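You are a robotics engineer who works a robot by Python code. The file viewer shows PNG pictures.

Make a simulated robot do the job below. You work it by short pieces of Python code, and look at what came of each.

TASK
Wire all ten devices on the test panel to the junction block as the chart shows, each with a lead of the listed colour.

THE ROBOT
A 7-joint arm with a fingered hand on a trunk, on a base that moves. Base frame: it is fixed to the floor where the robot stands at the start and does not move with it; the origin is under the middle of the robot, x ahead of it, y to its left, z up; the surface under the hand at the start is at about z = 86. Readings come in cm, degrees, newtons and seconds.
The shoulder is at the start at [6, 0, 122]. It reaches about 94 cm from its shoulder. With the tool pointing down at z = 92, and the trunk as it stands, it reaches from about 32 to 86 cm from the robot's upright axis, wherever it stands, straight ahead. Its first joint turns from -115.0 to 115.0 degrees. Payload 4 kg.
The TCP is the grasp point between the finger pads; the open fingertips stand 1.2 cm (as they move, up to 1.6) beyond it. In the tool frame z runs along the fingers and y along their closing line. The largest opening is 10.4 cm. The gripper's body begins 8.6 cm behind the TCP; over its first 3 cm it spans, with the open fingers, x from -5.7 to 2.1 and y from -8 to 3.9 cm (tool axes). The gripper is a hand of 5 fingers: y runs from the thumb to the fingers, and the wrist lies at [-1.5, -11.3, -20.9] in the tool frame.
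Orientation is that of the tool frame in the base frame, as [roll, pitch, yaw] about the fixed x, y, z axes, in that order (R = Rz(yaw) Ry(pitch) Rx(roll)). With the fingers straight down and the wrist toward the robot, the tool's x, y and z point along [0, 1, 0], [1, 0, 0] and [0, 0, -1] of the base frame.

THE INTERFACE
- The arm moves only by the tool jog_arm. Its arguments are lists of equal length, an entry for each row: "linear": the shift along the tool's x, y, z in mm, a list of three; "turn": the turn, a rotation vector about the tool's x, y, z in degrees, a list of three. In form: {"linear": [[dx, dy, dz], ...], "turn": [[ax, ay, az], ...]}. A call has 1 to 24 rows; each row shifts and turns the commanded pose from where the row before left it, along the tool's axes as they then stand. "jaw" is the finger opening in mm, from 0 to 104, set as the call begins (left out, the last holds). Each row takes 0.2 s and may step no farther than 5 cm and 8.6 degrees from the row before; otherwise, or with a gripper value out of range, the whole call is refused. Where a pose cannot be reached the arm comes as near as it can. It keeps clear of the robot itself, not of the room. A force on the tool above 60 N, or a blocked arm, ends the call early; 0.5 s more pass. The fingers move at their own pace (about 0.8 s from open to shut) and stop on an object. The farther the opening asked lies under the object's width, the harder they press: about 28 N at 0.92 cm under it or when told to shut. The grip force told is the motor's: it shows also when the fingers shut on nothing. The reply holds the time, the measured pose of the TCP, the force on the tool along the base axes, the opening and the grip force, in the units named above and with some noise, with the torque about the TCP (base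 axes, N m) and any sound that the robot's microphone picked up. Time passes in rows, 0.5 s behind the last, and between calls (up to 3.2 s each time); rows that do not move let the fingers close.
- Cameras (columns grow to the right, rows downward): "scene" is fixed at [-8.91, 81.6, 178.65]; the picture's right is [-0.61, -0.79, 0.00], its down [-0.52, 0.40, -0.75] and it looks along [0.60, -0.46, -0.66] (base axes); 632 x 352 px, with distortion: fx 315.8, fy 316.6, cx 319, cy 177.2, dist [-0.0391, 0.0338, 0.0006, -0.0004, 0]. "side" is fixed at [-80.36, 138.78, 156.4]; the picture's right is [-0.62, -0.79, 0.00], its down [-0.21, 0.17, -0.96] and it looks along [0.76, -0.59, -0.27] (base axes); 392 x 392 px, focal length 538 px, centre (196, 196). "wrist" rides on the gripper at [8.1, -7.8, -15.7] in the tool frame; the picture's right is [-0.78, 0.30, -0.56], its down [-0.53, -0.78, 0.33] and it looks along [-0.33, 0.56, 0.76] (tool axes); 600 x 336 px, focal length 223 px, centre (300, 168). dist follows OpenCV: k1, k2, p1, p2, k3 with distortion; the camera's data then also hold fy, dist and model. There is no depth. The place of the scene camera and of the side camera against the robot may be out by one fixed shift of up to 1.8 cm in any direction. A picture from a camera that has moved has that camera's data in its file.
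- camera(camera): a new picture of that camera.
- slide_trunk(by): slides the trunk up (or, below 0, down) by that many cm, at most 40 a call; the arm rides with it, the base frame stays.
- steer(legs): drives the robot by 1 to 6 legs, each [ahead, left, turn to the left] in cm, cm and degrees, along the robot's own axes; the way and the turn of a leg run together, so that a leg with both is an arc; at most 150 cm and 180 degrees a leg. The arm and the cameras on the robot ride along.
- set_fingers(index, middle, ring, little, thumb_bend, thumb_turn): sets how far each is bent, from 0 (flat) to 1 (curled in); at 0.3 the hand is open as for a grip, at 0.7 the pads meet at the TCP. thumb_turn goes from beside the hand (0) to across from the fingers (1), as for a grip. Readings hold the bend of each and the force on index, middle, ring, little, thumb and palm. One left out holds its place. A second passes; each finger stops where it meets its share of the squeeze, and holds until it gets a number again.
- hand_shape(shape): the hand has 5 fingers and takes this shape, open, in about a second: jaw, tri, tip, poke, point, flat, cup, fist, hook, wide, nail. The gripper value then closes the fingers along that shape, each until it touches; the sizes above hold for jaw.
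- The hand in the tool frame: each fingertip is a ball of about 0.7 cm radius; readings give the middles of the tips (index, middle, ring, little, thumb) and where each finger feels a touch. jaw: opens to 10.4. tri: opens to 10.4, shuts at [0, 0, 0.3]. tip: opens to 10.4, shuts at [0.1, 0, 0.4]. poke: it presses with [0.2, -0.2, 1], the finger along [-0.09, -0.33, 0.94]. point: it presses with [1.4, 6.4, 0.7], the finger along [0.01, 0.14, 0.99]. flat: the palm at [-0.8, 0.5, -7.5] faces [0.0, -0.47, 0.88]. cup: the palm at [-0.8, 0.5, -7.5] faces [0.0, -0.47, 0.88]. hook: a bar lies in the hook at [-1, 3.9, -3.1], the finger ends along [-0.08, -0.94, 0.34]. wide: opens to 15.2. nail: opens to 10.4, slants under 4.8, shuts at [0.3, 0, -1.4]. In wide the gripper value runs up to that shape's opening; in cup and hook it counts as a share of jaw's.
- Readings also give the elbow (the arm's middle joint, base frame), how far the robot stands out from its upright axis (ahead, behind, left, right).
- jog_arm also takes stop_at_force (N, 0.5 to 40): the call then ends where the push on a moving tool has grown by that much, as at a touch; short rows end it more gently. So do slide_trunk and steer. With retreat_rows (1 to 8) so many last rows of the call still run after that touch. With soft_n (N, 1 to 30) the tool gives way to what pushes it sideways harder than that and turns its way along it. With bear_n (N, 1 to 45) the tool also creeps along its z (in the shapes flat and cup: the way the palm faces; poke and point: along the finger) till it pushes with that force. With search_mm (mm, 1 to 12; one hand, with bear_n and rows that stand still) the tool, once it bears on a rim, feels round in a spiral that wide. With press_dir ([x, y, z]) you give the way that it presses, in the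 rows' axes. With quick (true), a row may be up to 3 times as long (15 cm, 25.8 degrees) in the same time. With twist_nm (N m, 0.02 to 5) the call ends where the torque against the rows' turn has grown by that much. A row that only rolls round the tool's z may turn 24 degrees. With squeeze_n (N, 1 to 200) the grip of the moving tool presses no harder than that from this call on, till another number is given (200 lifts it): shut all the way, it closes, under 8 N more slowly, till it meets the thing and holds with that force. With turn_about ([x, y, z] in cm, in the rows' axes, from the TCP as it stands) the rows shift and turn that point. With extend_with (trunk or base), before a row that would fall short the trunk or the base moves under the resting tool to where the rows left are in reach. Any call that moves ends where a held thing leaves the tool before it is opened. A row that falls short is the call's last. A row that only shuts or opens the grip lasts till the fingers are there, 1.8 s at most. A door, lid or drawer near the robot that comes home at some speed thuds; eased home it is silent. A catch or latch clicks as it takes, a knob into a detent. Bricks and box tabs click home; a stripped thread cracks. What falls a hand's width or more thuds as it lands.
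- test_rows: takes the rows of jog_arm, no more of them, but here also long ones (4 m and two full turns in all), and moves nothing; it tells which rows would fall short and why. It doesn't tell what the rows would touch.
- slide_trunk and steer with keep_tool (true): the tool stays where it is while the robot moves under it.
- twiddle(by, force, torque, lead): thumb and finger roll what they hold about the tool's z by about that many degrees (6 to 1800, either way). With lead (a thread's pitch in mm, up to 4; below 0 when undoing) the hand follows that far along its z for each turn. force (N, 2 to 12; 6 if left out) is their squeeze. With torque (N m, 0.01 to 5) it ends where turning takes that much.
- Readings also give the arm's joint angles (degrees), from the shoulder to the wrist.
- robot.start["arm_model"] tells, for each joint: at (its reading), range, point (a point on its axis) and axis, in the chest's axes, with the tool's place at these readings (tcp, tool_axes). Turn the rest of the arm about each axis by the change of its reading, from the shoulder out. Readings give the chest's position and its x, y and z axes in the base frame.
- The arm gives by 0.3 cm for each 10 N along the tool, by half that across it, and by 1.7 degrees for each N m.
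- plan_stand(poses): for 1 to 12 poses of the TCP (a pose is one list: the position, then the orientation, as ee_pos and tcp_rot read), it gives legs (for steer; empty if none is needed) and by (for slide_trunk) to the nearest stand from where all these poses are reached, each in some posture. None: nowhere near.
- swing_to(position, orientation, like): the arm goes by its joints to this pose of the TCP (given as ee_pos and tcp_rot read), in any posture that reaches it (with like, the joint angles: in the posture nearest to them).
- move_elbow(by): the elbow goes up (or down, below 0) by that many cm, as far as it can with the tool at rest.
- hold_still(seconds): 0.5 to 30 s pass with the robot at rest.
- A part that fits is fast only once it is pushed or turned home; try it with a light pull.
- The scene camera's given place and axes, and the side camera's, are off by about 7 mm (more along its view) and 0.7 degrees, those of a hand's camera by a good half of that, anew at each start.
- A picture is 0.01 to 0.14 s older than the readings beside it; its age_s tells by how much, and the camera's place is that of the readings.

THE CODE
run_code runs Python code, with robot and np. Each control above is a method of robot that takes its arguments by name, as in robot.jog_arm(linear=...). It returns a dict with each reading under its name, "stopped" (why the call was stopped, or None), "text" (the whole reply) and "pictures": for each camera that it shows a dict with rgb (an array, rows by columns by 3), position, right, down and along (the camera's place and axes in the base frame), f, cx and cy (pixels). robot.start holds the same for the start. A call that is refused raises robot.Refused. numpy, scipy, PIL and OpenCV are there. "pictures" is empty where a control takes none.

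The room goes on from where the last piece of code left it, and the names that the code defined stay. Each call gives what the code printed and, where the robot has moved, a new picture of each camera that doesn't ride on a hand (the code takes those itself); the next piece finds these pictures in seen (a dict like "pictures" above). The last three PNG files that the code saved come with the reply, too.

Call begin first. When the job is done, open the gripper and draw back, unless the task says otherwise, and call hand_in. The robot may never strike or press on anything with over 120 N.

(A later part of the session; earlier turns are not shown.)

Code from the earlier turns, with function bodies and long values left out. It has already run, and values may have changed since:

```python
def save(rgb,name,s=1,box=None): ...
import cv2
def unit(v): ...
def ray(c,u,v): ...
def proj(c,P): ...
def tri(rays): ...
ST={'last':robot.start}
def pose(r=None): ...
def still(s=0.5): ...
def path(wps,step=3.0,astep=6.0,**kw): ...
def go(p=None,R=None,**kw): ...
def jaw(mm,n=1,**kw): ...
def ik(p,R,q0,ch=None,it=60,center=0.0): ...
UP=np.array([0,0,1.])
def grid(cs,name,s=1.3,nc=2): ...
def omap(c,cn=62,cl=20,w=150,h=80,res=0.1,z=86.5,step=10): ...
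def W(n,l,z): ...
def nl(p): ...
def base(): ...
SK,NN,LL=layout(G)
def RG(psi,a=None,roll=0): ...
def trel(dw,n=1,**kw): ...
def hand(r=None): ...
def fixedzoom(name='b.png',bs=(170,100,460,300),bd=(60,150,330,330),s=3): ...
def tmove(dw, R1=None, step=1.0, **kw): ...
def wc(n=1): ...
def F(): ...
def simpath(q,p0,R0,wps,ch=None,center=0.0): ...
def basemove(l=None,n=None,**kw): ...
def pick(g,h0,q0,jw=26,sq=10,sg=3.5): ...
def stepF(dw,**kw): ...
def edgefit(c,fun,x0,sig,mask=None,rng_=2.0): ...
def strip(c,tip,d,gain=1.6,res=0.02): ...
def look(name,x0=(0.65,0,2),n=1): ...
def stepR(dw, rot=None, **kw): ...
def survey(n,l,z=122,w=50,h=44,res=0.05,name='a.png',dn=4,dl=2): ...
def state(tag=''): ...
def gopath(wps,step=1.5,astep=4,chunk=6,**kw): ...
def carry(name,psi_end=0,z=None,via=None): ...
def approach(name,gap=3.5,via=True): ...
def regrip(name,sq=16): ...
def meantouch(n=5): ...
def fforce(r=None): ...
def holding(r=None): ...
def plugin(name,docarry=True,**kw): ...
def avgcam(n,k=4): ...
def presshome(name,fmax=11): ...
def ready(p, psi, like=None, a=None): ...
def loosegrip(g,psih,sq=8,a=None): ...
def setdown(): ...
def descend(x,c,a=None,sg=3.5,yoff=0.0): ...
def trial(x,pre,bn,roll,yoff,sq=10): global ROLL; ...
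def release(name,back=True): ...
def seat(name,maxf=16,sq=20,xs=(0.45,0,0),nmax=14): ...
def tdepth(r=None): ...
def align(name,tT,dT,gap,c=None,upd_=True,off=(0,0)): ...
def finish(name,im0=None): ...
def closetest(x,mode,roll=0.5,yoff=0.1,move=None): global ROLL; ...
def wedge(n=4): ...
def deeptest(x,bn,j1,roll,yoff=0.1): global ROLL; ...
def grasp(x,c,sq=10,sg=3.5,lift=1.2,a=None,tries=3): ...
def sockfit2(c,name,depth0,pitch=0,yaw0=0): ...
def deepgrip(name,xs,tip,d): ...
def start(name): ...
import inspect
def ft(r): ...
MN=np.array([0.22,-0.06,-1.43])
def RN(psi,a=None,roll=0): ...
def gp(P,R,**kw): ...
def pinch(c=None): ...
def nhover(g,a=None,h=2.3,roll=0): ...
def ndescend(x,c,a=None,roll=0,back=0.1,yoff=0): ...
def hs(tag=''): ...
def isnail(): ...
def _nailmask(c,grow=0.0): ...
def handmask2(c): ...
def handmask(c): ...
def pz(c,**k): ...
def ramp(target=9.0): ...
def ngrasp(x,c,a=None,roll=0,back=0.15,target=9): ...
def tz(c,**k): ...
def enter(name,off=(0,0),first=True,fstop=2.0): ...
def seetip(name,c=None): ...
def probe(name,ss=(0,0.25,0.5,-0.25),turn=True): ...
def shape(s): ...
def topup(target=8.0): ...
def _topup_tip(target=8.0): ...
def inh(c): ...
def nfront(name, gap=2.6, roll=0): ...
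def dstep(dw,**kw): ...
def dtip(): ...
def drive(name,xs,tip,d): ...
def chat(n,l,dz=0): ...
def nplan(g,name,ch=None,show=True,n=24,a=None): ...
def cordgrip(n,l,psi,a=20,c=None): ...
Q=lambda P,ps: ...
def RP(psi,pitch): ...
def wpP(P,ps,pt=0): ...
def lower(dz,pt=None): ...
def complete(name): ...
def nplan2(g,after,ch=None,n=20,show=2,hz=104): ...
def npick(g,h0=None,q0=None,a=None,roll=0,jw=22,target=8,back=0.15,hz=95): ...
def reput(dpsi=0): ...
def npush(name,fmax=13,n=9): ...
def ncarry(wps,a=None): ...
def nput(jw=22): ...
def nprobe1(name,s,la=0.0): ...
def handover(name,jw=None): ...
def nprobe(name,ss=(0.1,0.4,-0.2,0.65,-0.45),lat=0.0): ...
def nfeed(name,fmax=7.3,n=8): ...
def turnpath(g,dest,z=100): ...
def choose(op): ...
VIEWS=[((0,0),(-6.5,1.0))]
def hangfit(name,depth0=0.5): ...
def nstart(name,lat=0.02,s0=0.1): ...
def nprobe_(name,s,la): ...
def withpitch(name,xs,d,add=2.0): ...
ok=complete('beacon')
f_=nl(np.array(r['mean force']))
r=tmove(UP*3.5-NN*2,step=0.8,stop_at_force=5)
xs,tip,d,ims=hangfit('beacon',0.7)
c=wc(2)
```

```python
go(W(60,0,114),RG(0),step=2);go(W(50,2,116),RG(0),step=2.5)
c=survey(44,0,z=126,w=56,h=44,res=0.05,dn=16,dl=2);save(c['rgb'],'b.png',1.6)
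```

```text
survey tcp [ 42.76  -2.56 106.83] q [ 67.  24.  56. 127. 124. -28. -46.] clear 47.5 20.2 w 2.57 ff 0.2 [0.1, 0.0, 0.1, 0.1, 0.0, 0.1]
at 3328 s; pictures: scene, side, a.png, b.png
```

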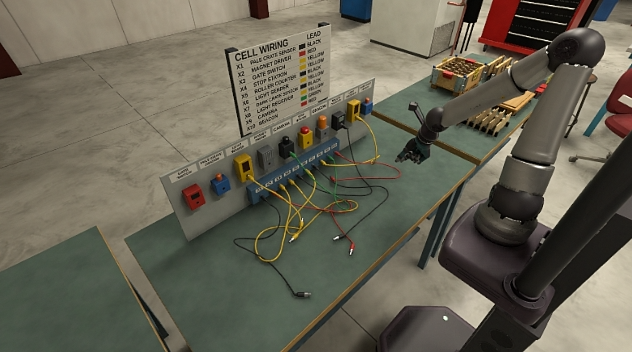

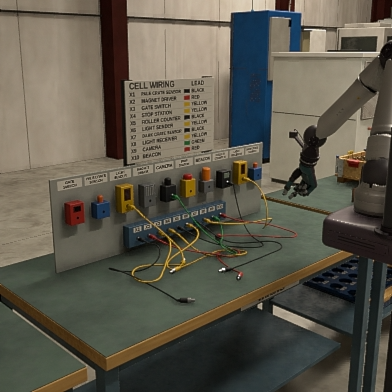

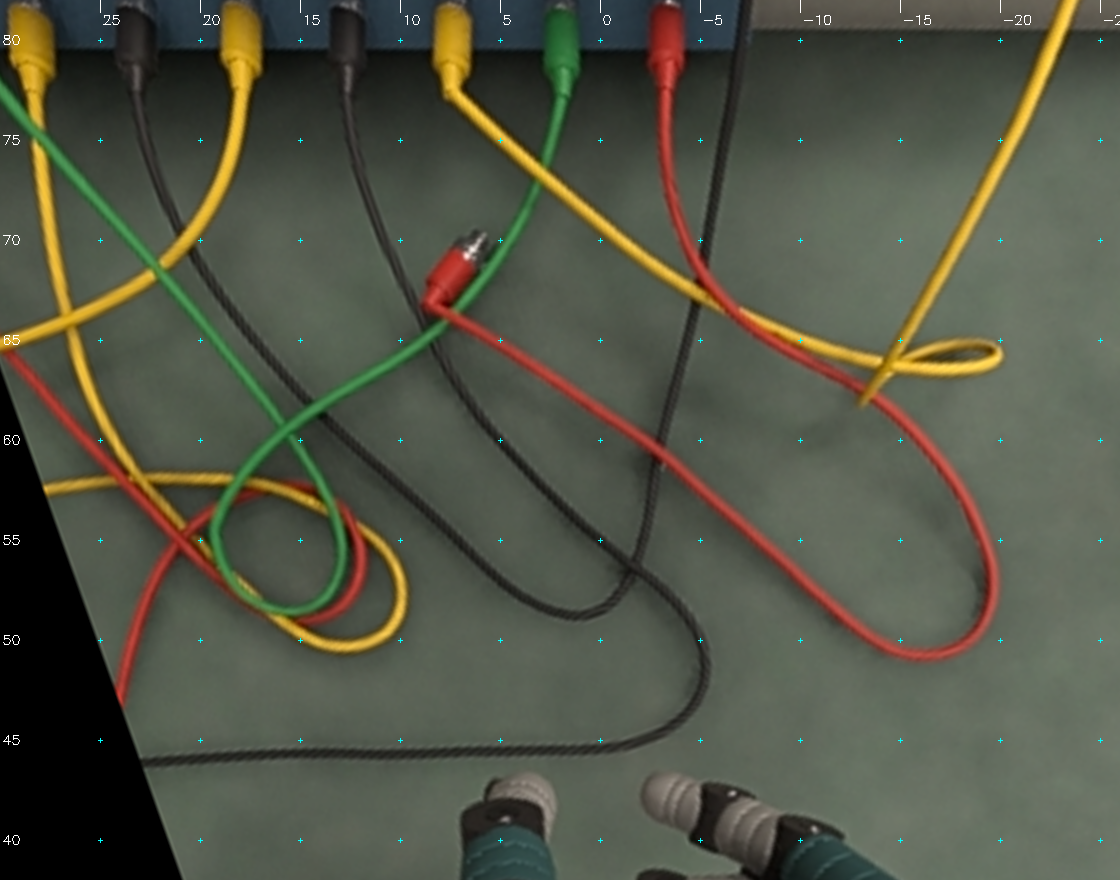

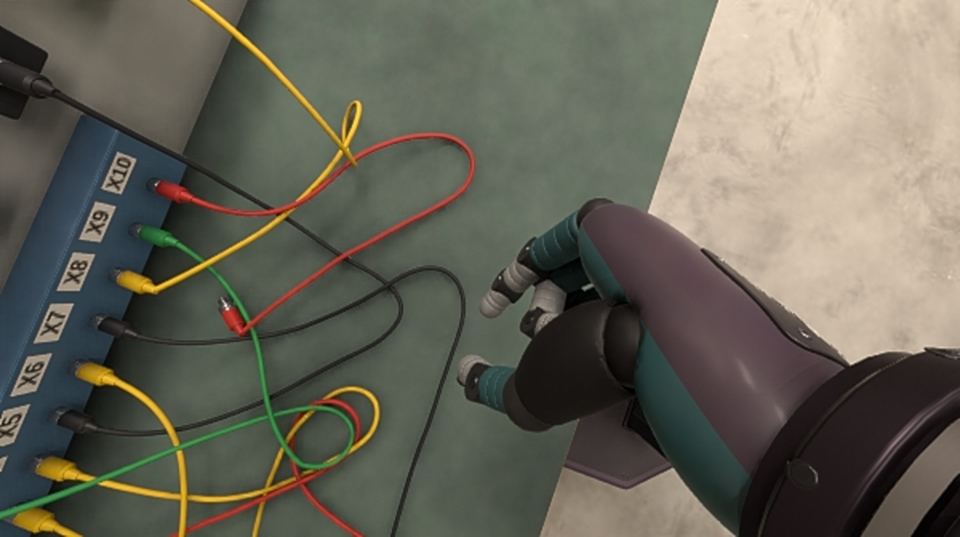

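```python
cs=[]
for l in(6,-3):
    go(W(57,l,100),RG(0,30),step=2,stop_at_force=4);still();c=wc(3);cs.append(c);state()
ims=[]
for c in cs:
    u,v=proj(c,W(65,4,89));x0,y0=int(u-60),int(v-60);print(x0,y0)
    im=cv2.resize(c['rgb'][y0:y0+120,x0:x0+120],None,fx=5,fy=5,interpolation=cv2.INTER_CUBIC);ims.append((255*(im/255.)**(1/1.4)).astype(np.uint8))
save(np.hstack(ims),'a.png')
```

```text
tcp [57.06  6.17 99.91] q [ 12.  50.  33. 104.  86. -63.   0.] clear 35.8 14.8 w 2.57 ff 0.0 [0.0, 0.1, 0.1, 0.0, 0.0, 0.0]  
 tcp [ 57.06  -3.12 100.25] q [ 21.  47.  29. 106.  80. -54.  -3.] clear 36.8 14.9 w 2.57 ff 0.0 [0.0, 0.1, 0.0, 0.0, 0.0, 0.0]  
183 148
148 223
Traceback (most recent call last):
  File "code222", line 8, in <module>
    save(np.hstack(ims),'a.png')
         ~~~~~~~~~^^^^^
ValueError: all the input array dimensions except for the concatenation axis must match exactly, but along dimension 0, the array at index 0 has size 600 and the array at index 1 has size 565
at 3341 s; pictures: scene, side
```

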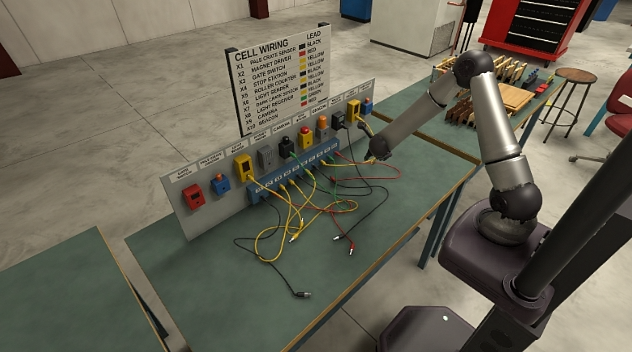

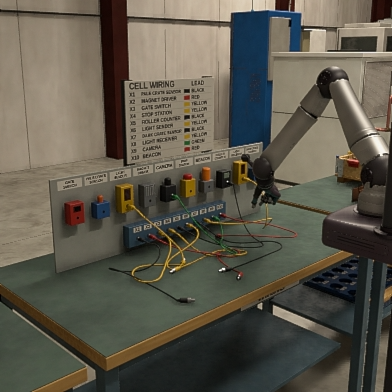

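```python
ims=[]
for c,(x0,y0) in zip(cs,((183,140),(148,206))):
    im=cv2.resize(c['rgb'][y0:y0+130,x0:x0+130],None,fx=5,fy=5,interpolation=cv2.INTER_CUBIC);ims.append((255*(im/255.)**(1/1.4)).astype(np.uint8))
save(np.hstack(ims),'a.png');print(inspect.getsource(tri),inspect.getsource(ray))
```

```text
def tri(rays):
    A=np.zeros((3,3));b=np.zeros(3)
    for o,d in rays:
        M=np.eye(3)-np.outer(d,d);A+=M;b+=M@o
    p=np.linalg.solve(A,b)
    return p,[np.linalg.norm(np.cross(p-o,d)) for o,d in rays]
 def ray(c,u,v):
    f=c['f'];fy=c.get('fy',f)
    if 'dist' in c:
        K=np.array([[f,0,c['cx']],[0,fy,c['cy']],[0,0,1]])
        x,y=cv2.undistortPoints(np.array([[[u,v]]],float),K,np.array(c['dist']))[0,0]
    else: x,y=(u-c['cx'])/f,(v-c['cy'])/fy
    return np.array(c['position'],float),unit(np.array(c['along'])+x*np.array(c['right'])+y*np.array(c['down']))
at 3341 s; pictures: a.png
```

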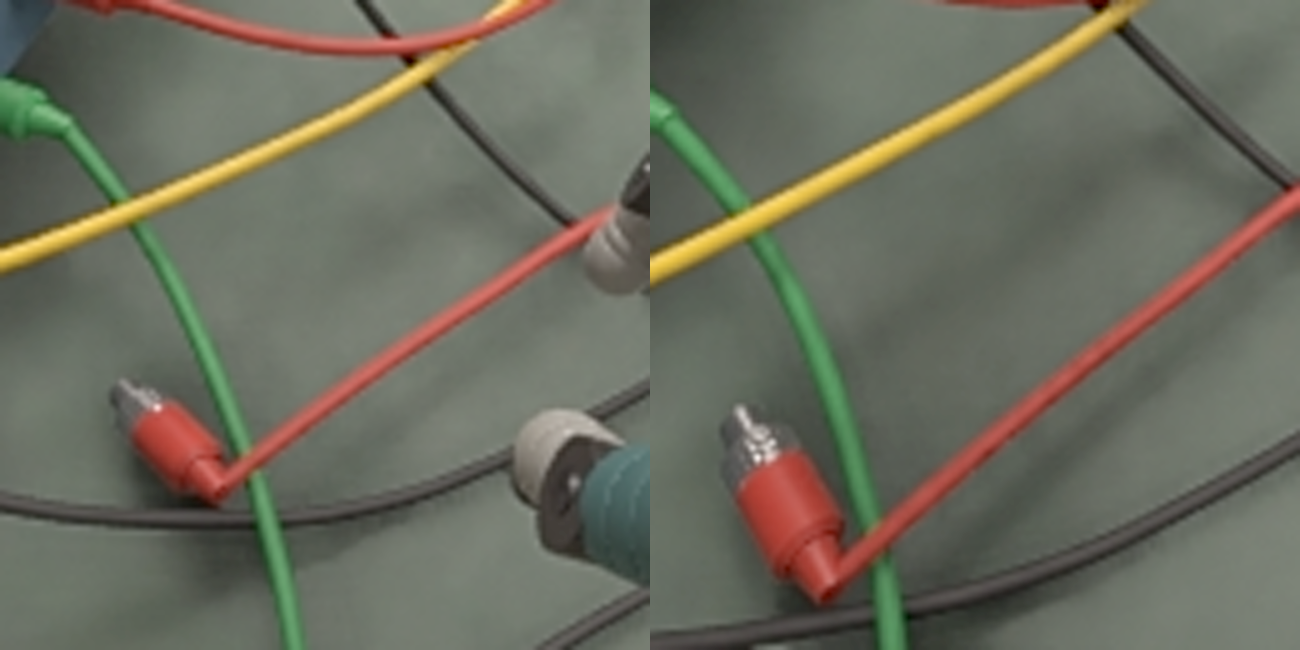

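```python
def px(k,x,y): 
    x0,y0=((183,140),(148,206))[k];return ray(cs[k],x0+(x-650*k)/5,y0+y/5)
for nm,a,b in(('tip',(120,390),(737,420)),('boot end',(217,490),(826,590)),('body mid',(175,447),(790,508)),('green cross',(248,465),(878,545))):
    P,e=tri([px(0,*a),px(1,*b)]);print(nm,nl(P).round(2),np.round(e,2))
# cord: intersect view-0 rays with the plane of the cord seen in view 1
o1,d1=px(1,900,528);_,d2=px(1,1280,210);nrm=unit(np.cross(d1,d2))
for a in((260,459),(330,410),(400,357),(470,307),(540,257),(600,218)):
    o,d=px(0,*a);P=o+d*((o1-o)@nrm)/(d@nrm);print('cord',nl(P).round(2))
```

```text
tip [70.07  6.   86.39] [0.05 0.05]
boot end [65.63  8.1  88.42] [0.07 0.07]
body mid [67.62  7.14 87.1 ] [0.07 0.07]
green cross [65.29  7.15 87.84] [0. 0.]
cord [65.13  6.85 87.58]
cord [64.03  4.93 87.25]
cord [62.75  2.96 87.51]
cord [61.44  0.78 87.32]
cord [60.03 -1.58 87.11]
cord [58.74 -4.02 86.23]
at 3341 s; pictures: none, as the robot has not moved
```

```python
go(W(48,-10,99),RG(49,20),step=2,stop_at_force=4);shape('nail');jaw(16,3)
gp(W(51,-11.5,93),RN(49,20),step=1.5,stop_at_force=4);still();c=wc(2);save(omap(c,54,-9,16,14,0.025,86.3,1),'a.png');state()
```

```text
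tcp [ 51.2  -11.23  91.63] q [ 52.  56.  28. 111.  15. -23. -11.] clear 31.7 7.2 w 1.63 ff 0.0 [0.1, 0.0, 0.0, 0.0, 0.0, 0.0]
at 3355 s; pictures: scene, side, a.png
```

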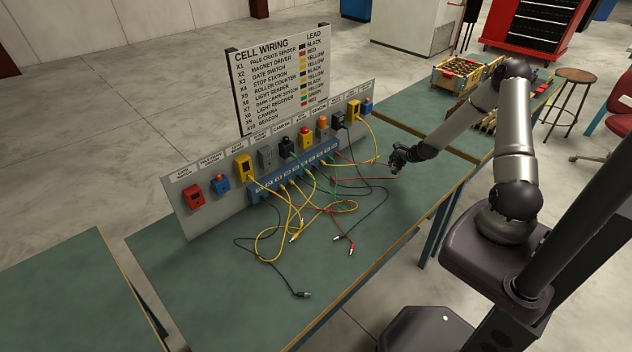

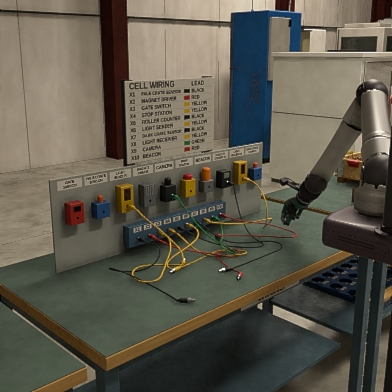

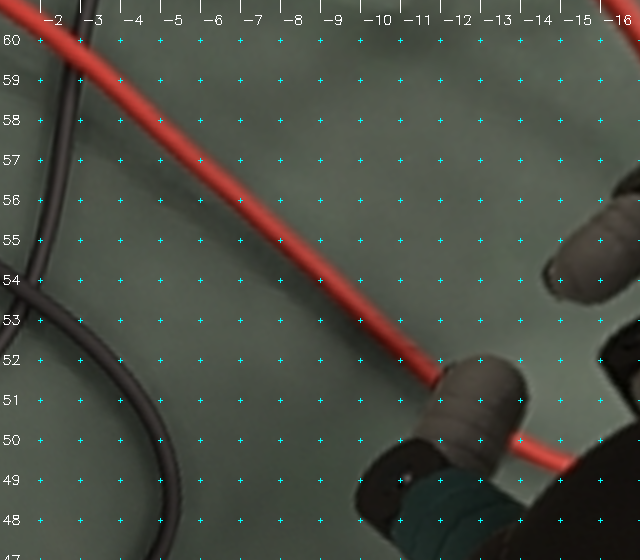

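```python
ims=cordgrip(53.0,-10.0,47,a=20);save(np.hstack(ims),'a.png')
r=tmove(UP*10+NN*1+LL*2,step=1.0,stop_at_force=4);still();print(r['stopped'],F());c1=wc(1)
r=tmove(UP*12+NN*1+LL*4,step=1.0,stop_at_force=4);still(2);print(r['stopped'],F());c2=wc(1)
grid([c1['rgb'],c2['rgb']],'b.png',1.25,2);fixedzoom('c.png',bs=(270,100,450,240),bd=(160,130,320,290),s=4)
```

```text
bear z [ 53.05 -10.07  86.82] w 1.63 ff 0.0 [0.1, 0.0, 0.0, 0.0, 4.7, 0.0] touch [None, None, None, None, [-0.22, -1.71, -0.72]] F [-0.4  0.2  3.1]  
None [-0.29 -0.06 -0.55]
None [-0.03  0.07 -0.56]
at 3382 s; pictures: scene, side, a.png, b.png, c.png
```

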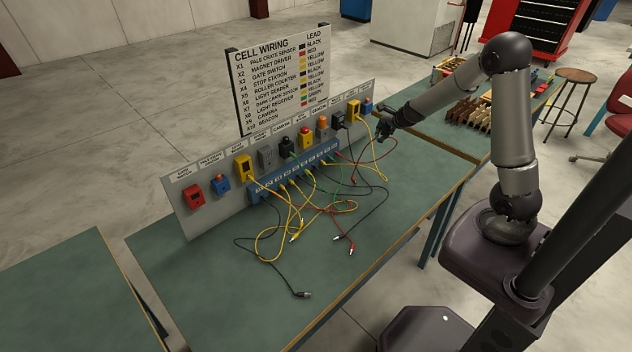

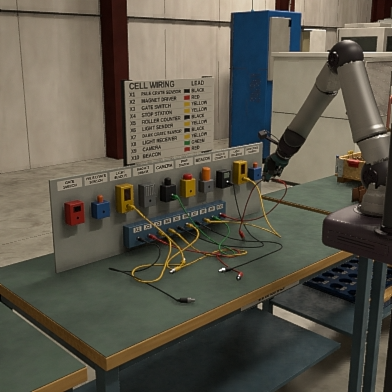

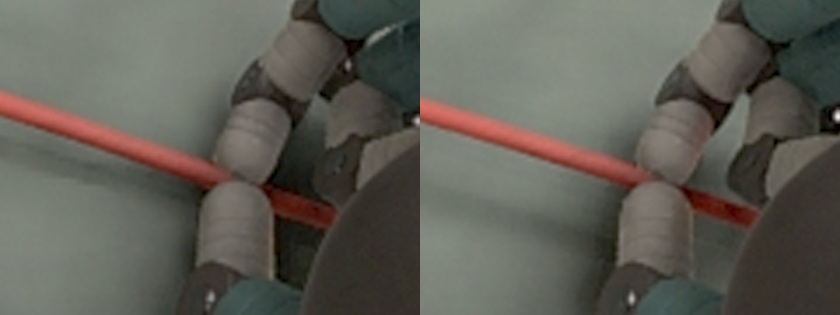

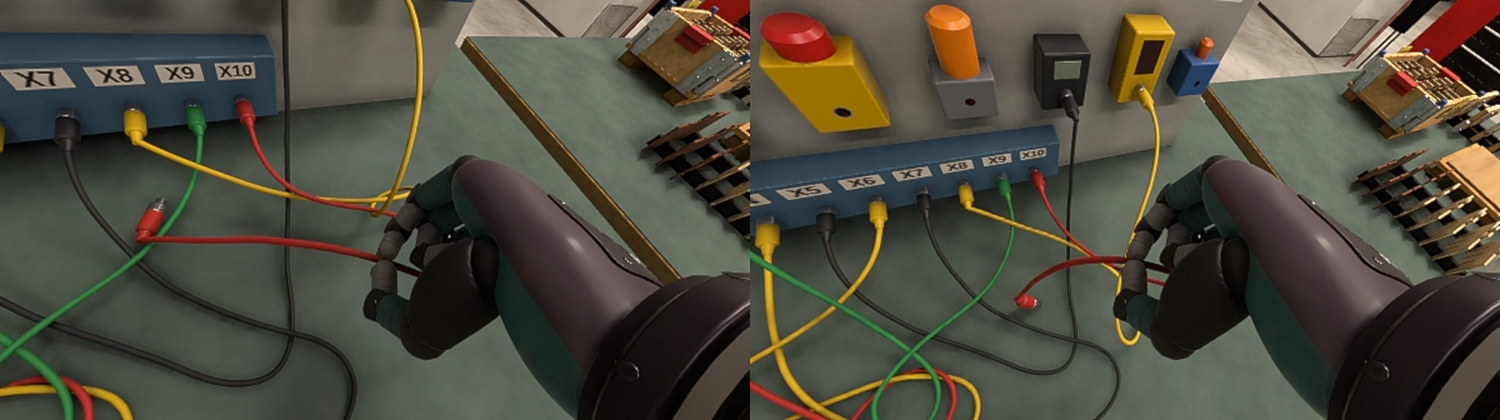

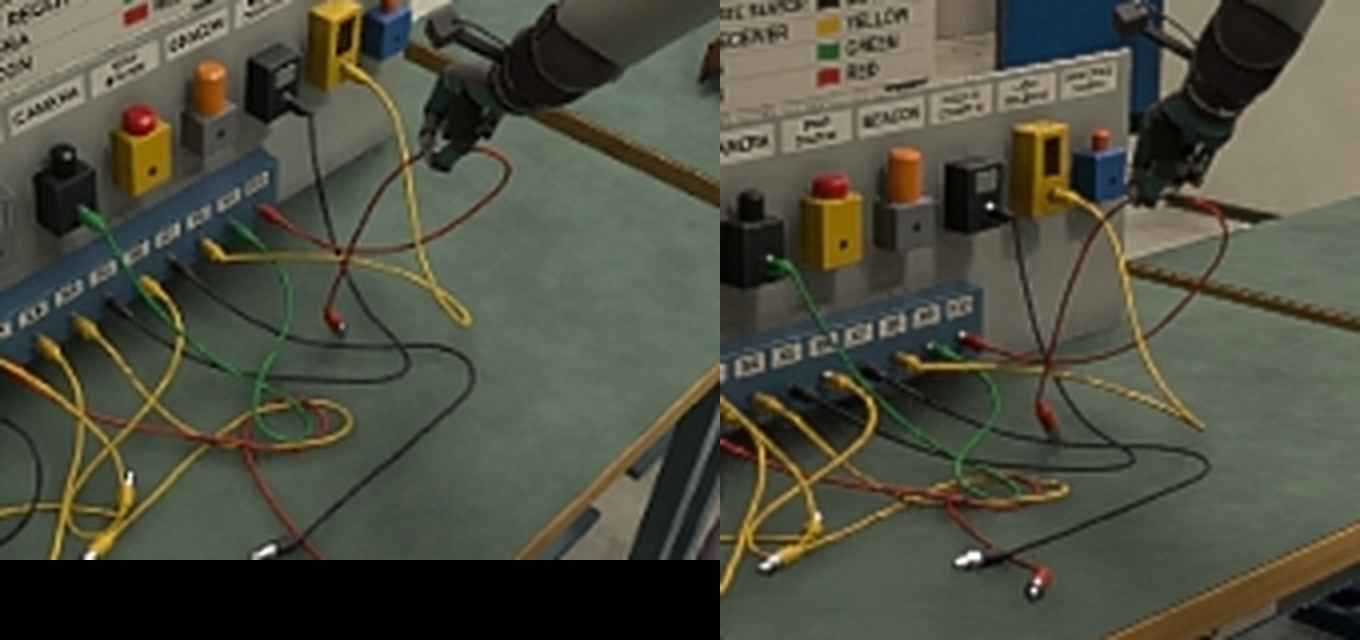

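```python
def wpc(P,ps,a=20): return (W(*P)-RN(ps,a)@MN,RN(ps,a))
w1=[wpc((55,-5,115),47),wpc((52,-8,115),100),wpc((48,-13,114),150)]
w2=[wpc((48,-13,108),150),wpc((53,-17,100),150),wpc((58,-20,89),150)]
p0,R0=pose();print(simpath(np.array(ST['last']['joint angles']),p0,R0,w1+w2))
r=path(w1,step=1.2,astep=4);still(4);state();print(F())
fixedzoom('c.png',bs=(290,100,470,240),bd=(180,130,340,290),s=4);save(wc(1)['rgb'],'a.png',1.4)
```

```text
{'q': array([ 35.98, 107.58,   3.22,   2.  ,  32.69, 104.6 , -87.23]), 'margin': np.float64(0.0), 'err': np.float64(0.37127598472138473), 'arm': np.float64(12.846542631789461), 'hand': np.float64(-1.6356469904853952), 'elbow': np.float64(111.38765193765029), 'trav': np.float64(198.56952683811255)}
 tcp [ 47.8  -12.73 112.66] q [ 35.  46.  -2.  67.  36.  91. -98.] clear 38.2 22.1 w 0.01 ff 3.1 [0.0, 0.0, 0.0, 0.1, 0.0, 0.0]  
[ 0.    0.22 -0.66]
at 3396 s; pictures: scene, side, c.png, a.png
```

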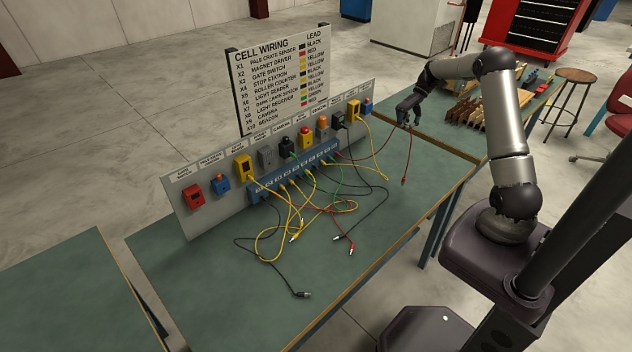

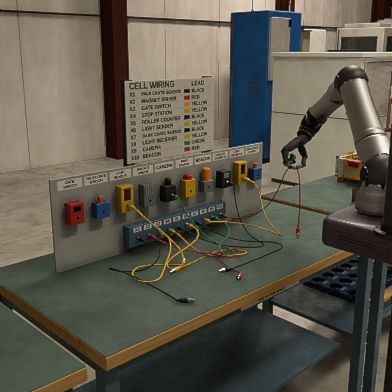

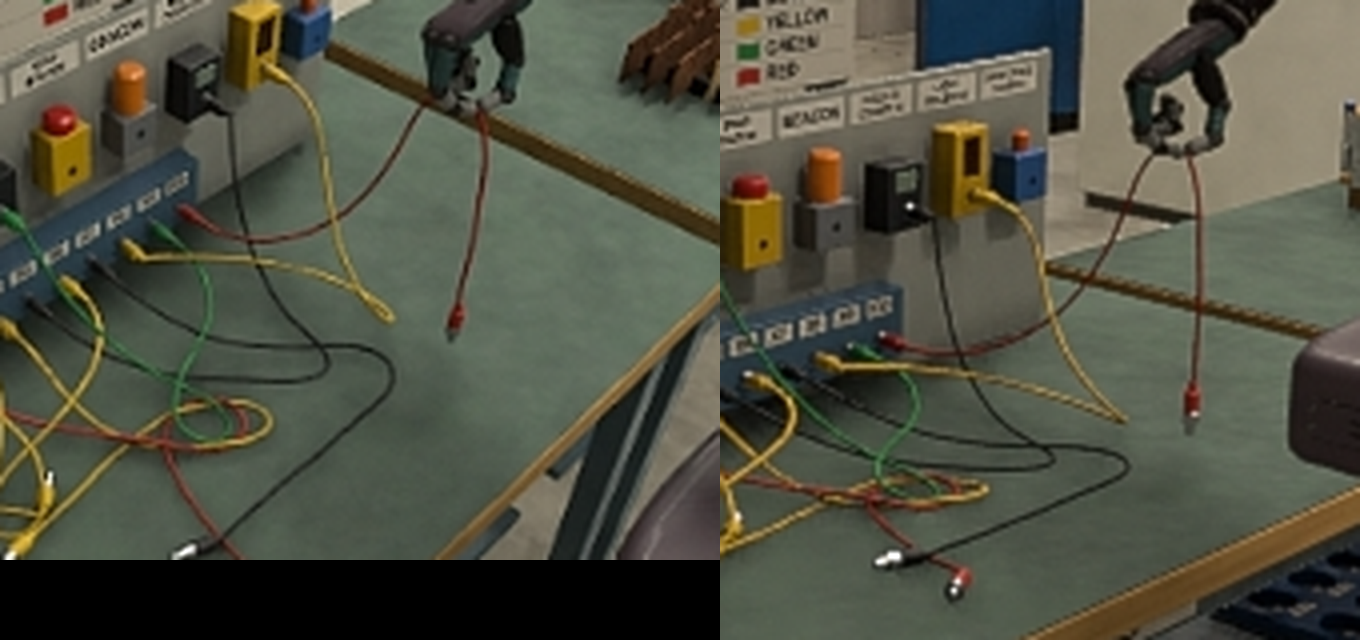

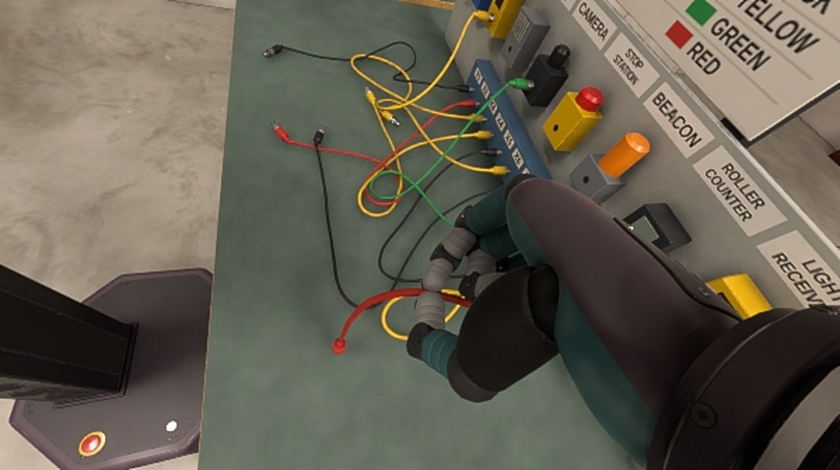

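```python
state();print(base())
c=wc(2);save(c['rgb'],'a.png',2);fixedzoom('b.png',bs=(170,60,460,300))
```

```text
tcp [ 47.8  -12.72 112.66] q [ 35.  46.  -2.  67.  36.  91. -98.] clear 38.2 22.1 w 0.01 ff 2.3 [0.1, 0.0, 0.0, 0.0, 0.0, 0.0]  
[ -2.38   7.69  -0.42 121.9 ]
at 3399 s; pictures: a.png, b.png
```

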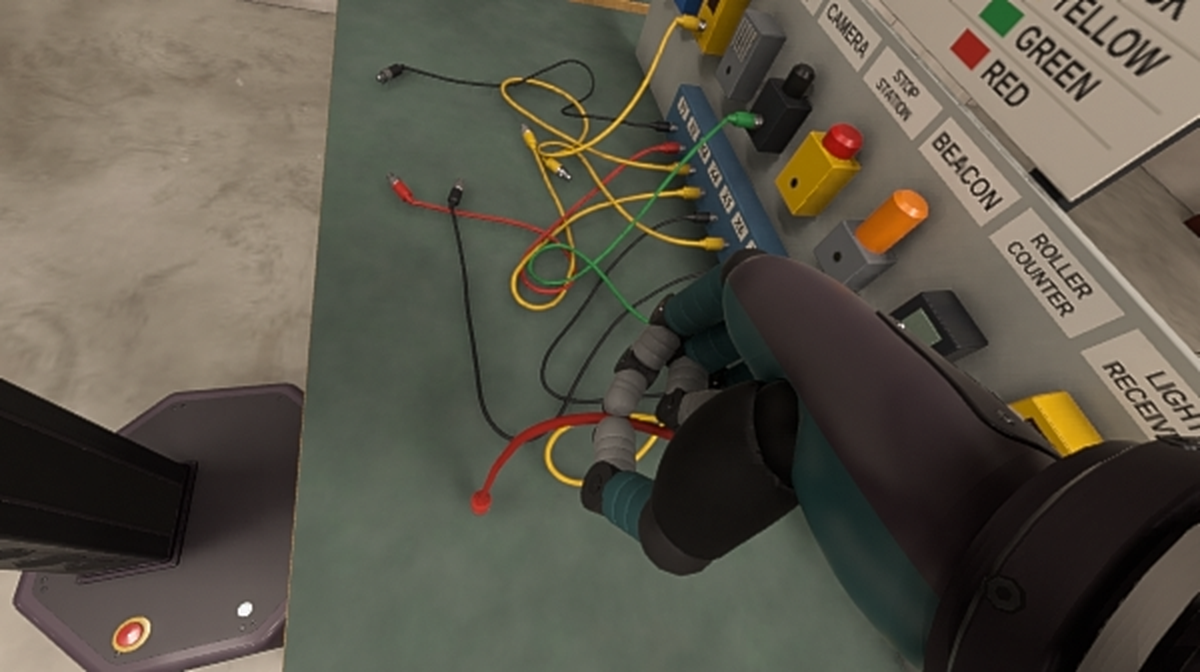

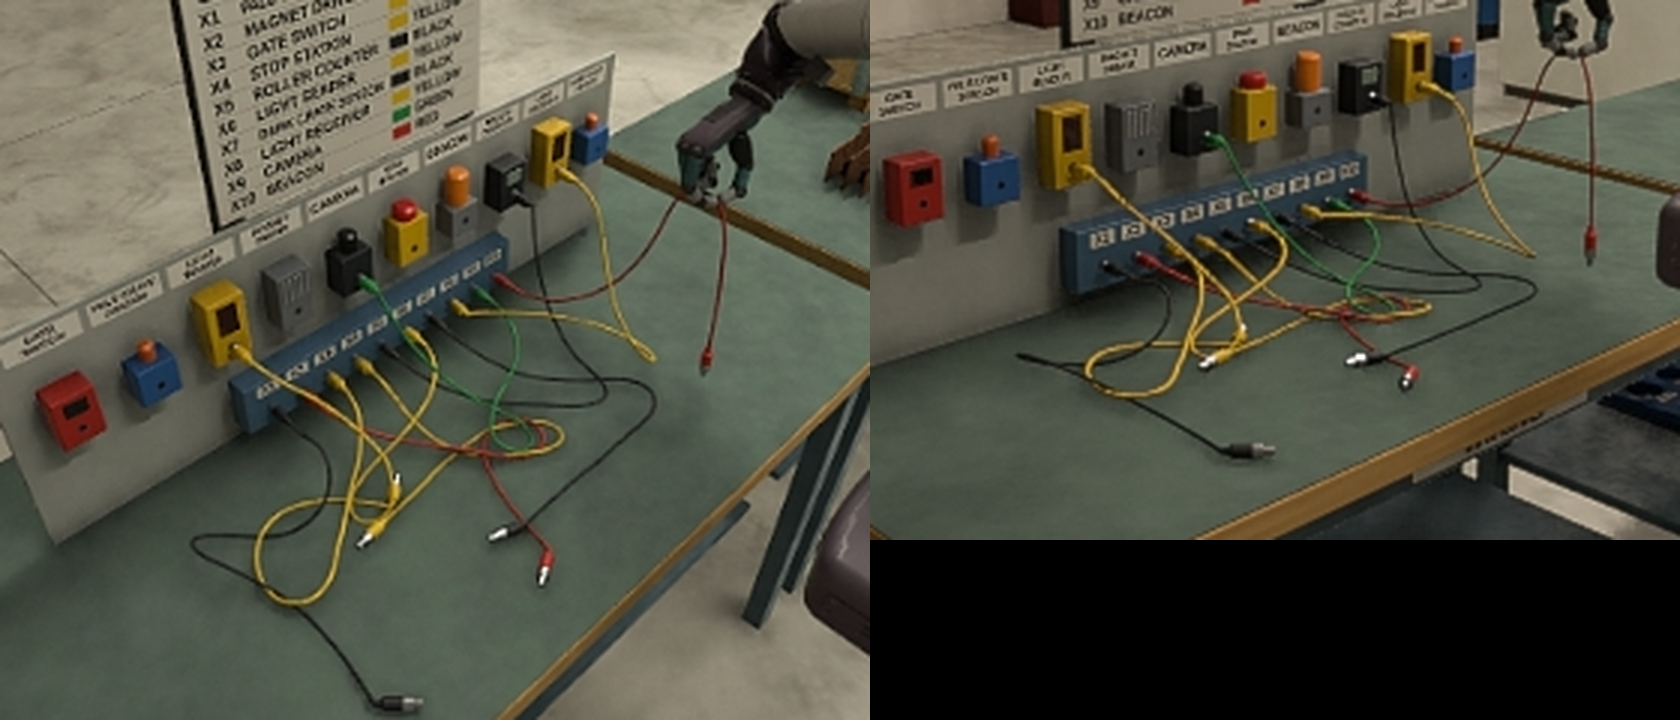

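```python
ch=chat(-3,-14)
q=np.array(ST['last']['joint angles']);p0,R0=pose()
q1,e,_=ik(p0,R0,q,ch,it=60);print(q1.round(0),e)
for wps in ([wpc((47,-18,110),145),wpc((47,-24,100),135),wpc((48,-31,90),120)],):
    s=simpath(q1,p0,R0,wps,ch);print({k:(np.round(v,2)) for k,v in s.items()})
    s=simpath(q,p0,R0,wps);print({k:(np.round(v,2)) for k,v in s.items()})
```

```text
[ 18.  33.   4.  91.  42.  70. -87.] 0.0009460149974409172
{'q': array([  37.  ,   63.22,    0.51,   85.44,   58.07,   50.5 , -106.55]), 'margin': np.float64(47.63), 'err': np.float64(0.0), 'arm': np.float64(28.03), 'hand': np.float64(4.04), 'elbow': np.float64(137.64), 'trav': np.float64(32.95)}
{'q': array([ 50.76,  83.01,  -5.27,  38.84,  45.75,  78.05, -93.8 ]), 'margin': np.float64(25.47), 'err': np.float64(0.0), 'arm': np.float64(23.59), 'hand': np.float64(4.04), 'elbow': np.float64(126.13), 'trav': np.float64(37.52)}
at 3399 s; pictures: none, as the robot has not moved
```

```python
basemove(l=-10,n=-3,keep_tool=True);state()
path([wpc((47.5,-18,111),145),wpc((47.5,-22,104),138)],step=1.0);still();state()
c=wc(2);save(c['rgb'],'a.png',2);fixedzoom('b.png',bs=(170,60,460,300),bd=(100,150,370,330))
```

```text
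base [ -3.06  -9.71  -0.33 121.88] None
 tcp [ 47.79 -12.7  112.86] q [ 21.  35.   2.  88.  40.  74. -90.] clear 40.4 22.1 w 0.01 ff 2.4 [0.0, 0.1, 0.0, 0.1, 0.0, 0.0]  
 tcp [ 47.29 -21.71 102.32] q [ 31.  46.   0.  88.  44.  65. -99.] clear 38.5 17.9 w 0.01 ff 2.6 [0.0, 0.1, 0.0, 0.0, 0.0, 0.0]
at 3407 s; pictures: scene, side, a.png, b.png
```

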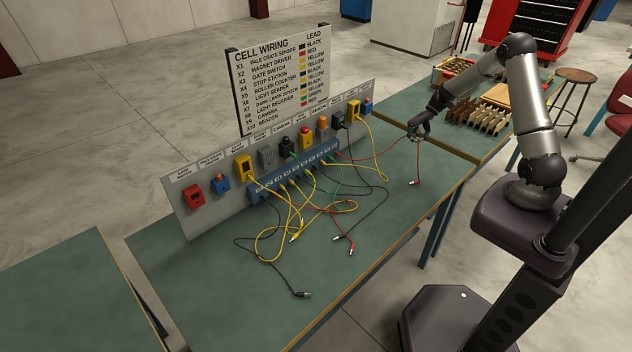

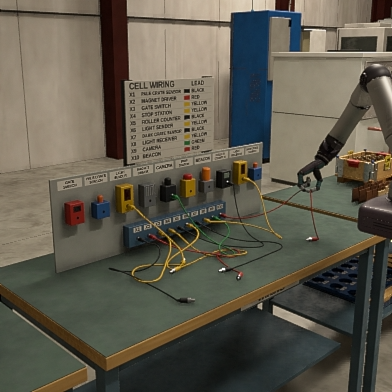

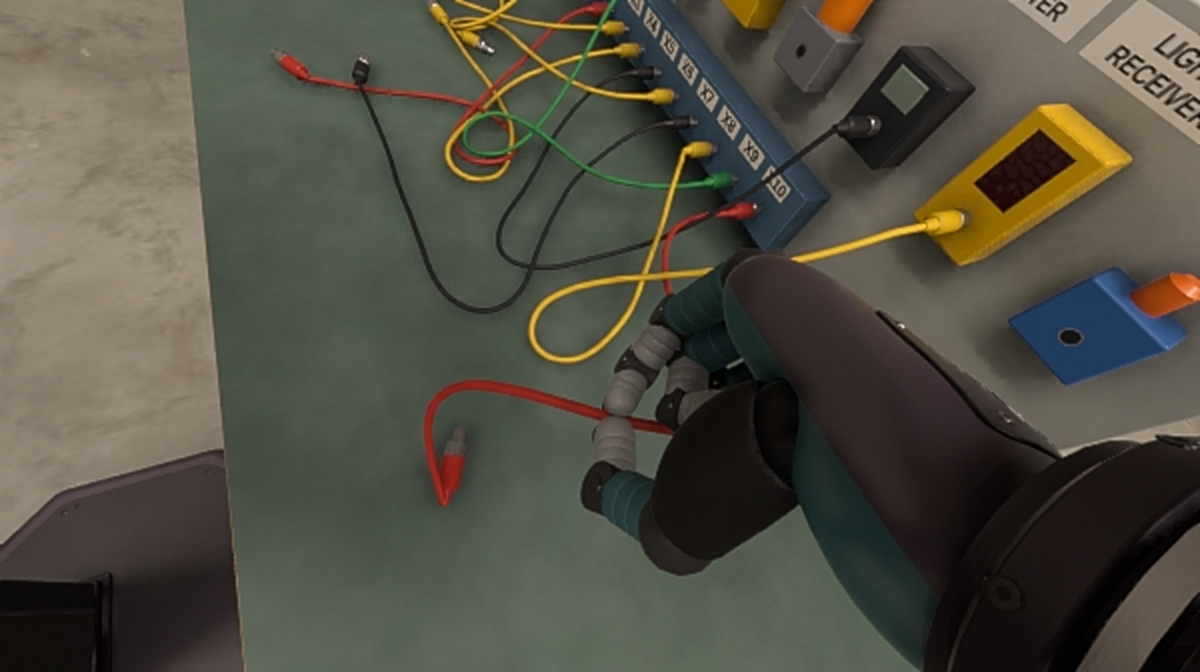

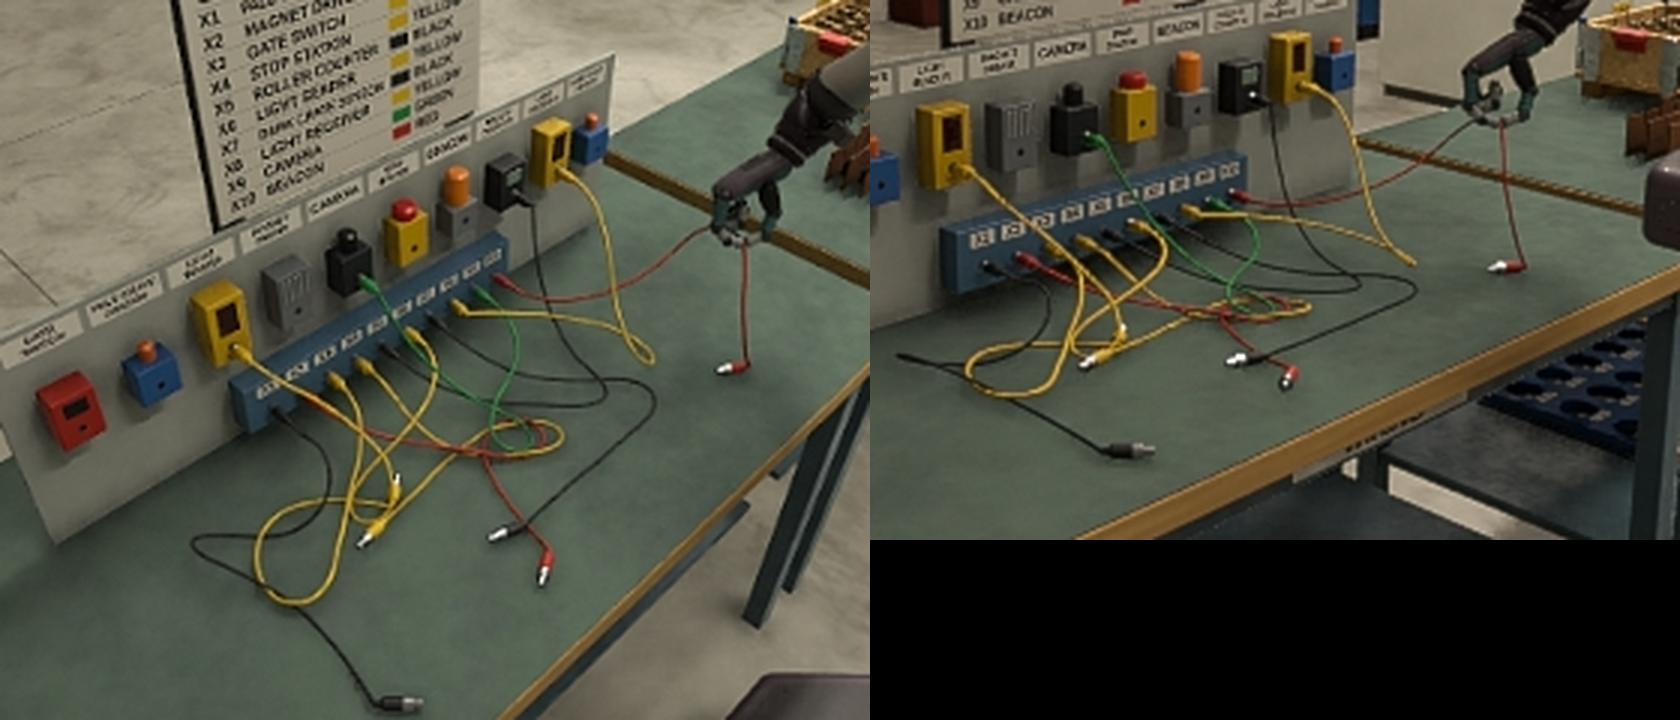

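```python
q=np.array(ST['last']['joint angles']);p0,R0=pose()
wps=[wpc((46,-28,98),125),wpc((46,-34,90),110)]
s=simpath(q,p0,R0,wps);print({k:(np.round(v,2)) for k,v in s.items()})
path(wps,step=1.0,stop_at_force=5);still();state()
c=wc(2);save(c['rgb'],'a.png',2)
```

```text
{'q': array([  44.58,   64.03,   -0.71,   83.26,   59.31,   51.15, -104.94]), 'margin': np.float64(53.19), 'err': np.float64(0.0), 'arm': np.float64(27.6), 'hand': np.float64(4.05), 'elbow': np.float64(137.19), 'trav': np.float64(18.5)}
 tcp [ 46.14 -33.39  88.61] q [  44.   64.   -2.   83.   60.   52. -105.] clear 27.6 4.1 w 0.01 ff 5.3 [0.0, 0.1, 0.1, 0.1, 0.0, 0.1]
at 3416 s; pictures: scene, side, a.png
```

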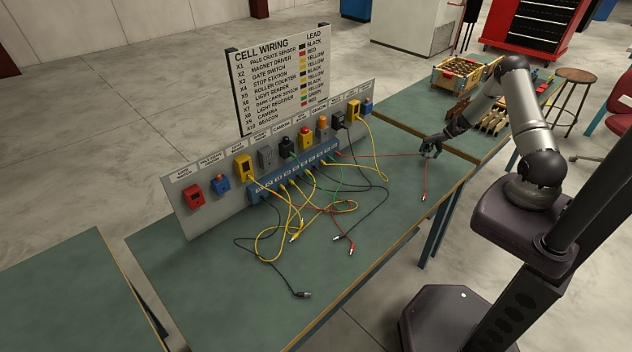

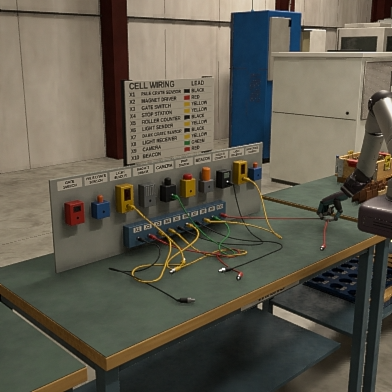

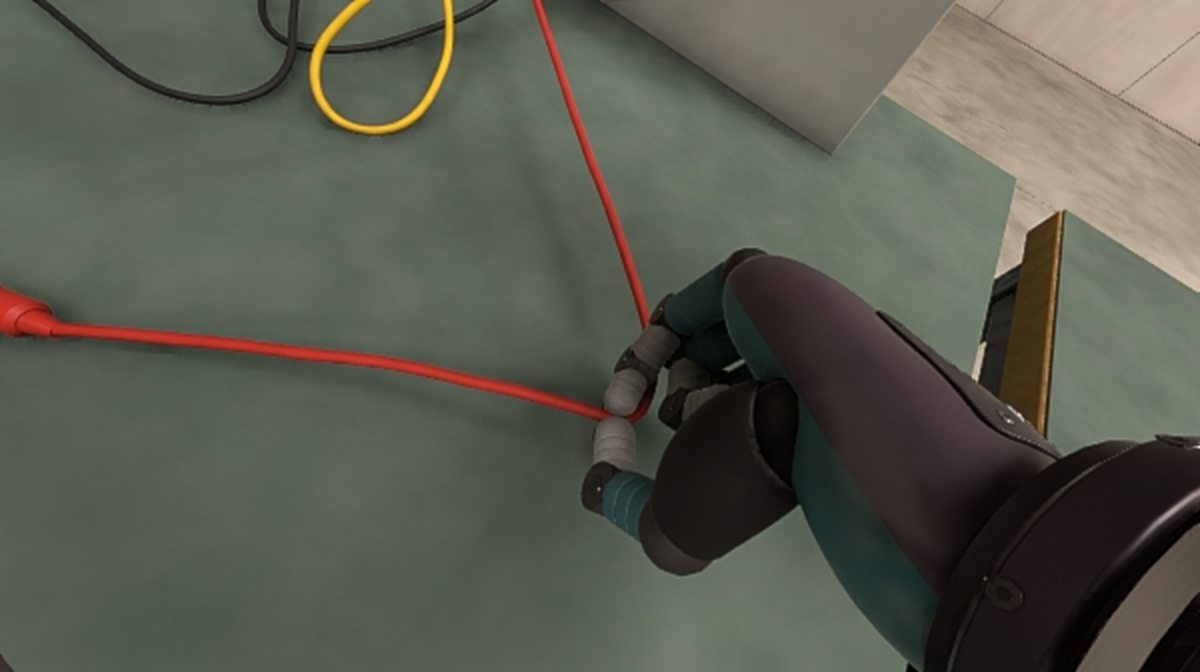

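```python
tmove(NN*1.5+LL*2-UP*1.5,step=0.7,stop_at_force=4);jaw(34,5);tmove(UP*4,step=1,stop_at_force=4);still()
c=wc(1);im1=c['rgb']
tmove(UP*16,step=2);still();state()
c=wc(2);grid([im1,c['rgb']],'b.png',1.3,2)
save(omap(c,48,-18,50,44,0.05,86.5,5),'a.png')
```

```text
tcp [ 47.39 -31.59 107.29] q [ 39.  41.  -4.  88.  52.  62. -86.] clear 43.7 22.7 w 3.36 ff 0.0 [0.1, 0.1, 0.0, 0.0, 0.0, 0.0]
at 3425 s; pictures: scene, side, b.png, a.png
```

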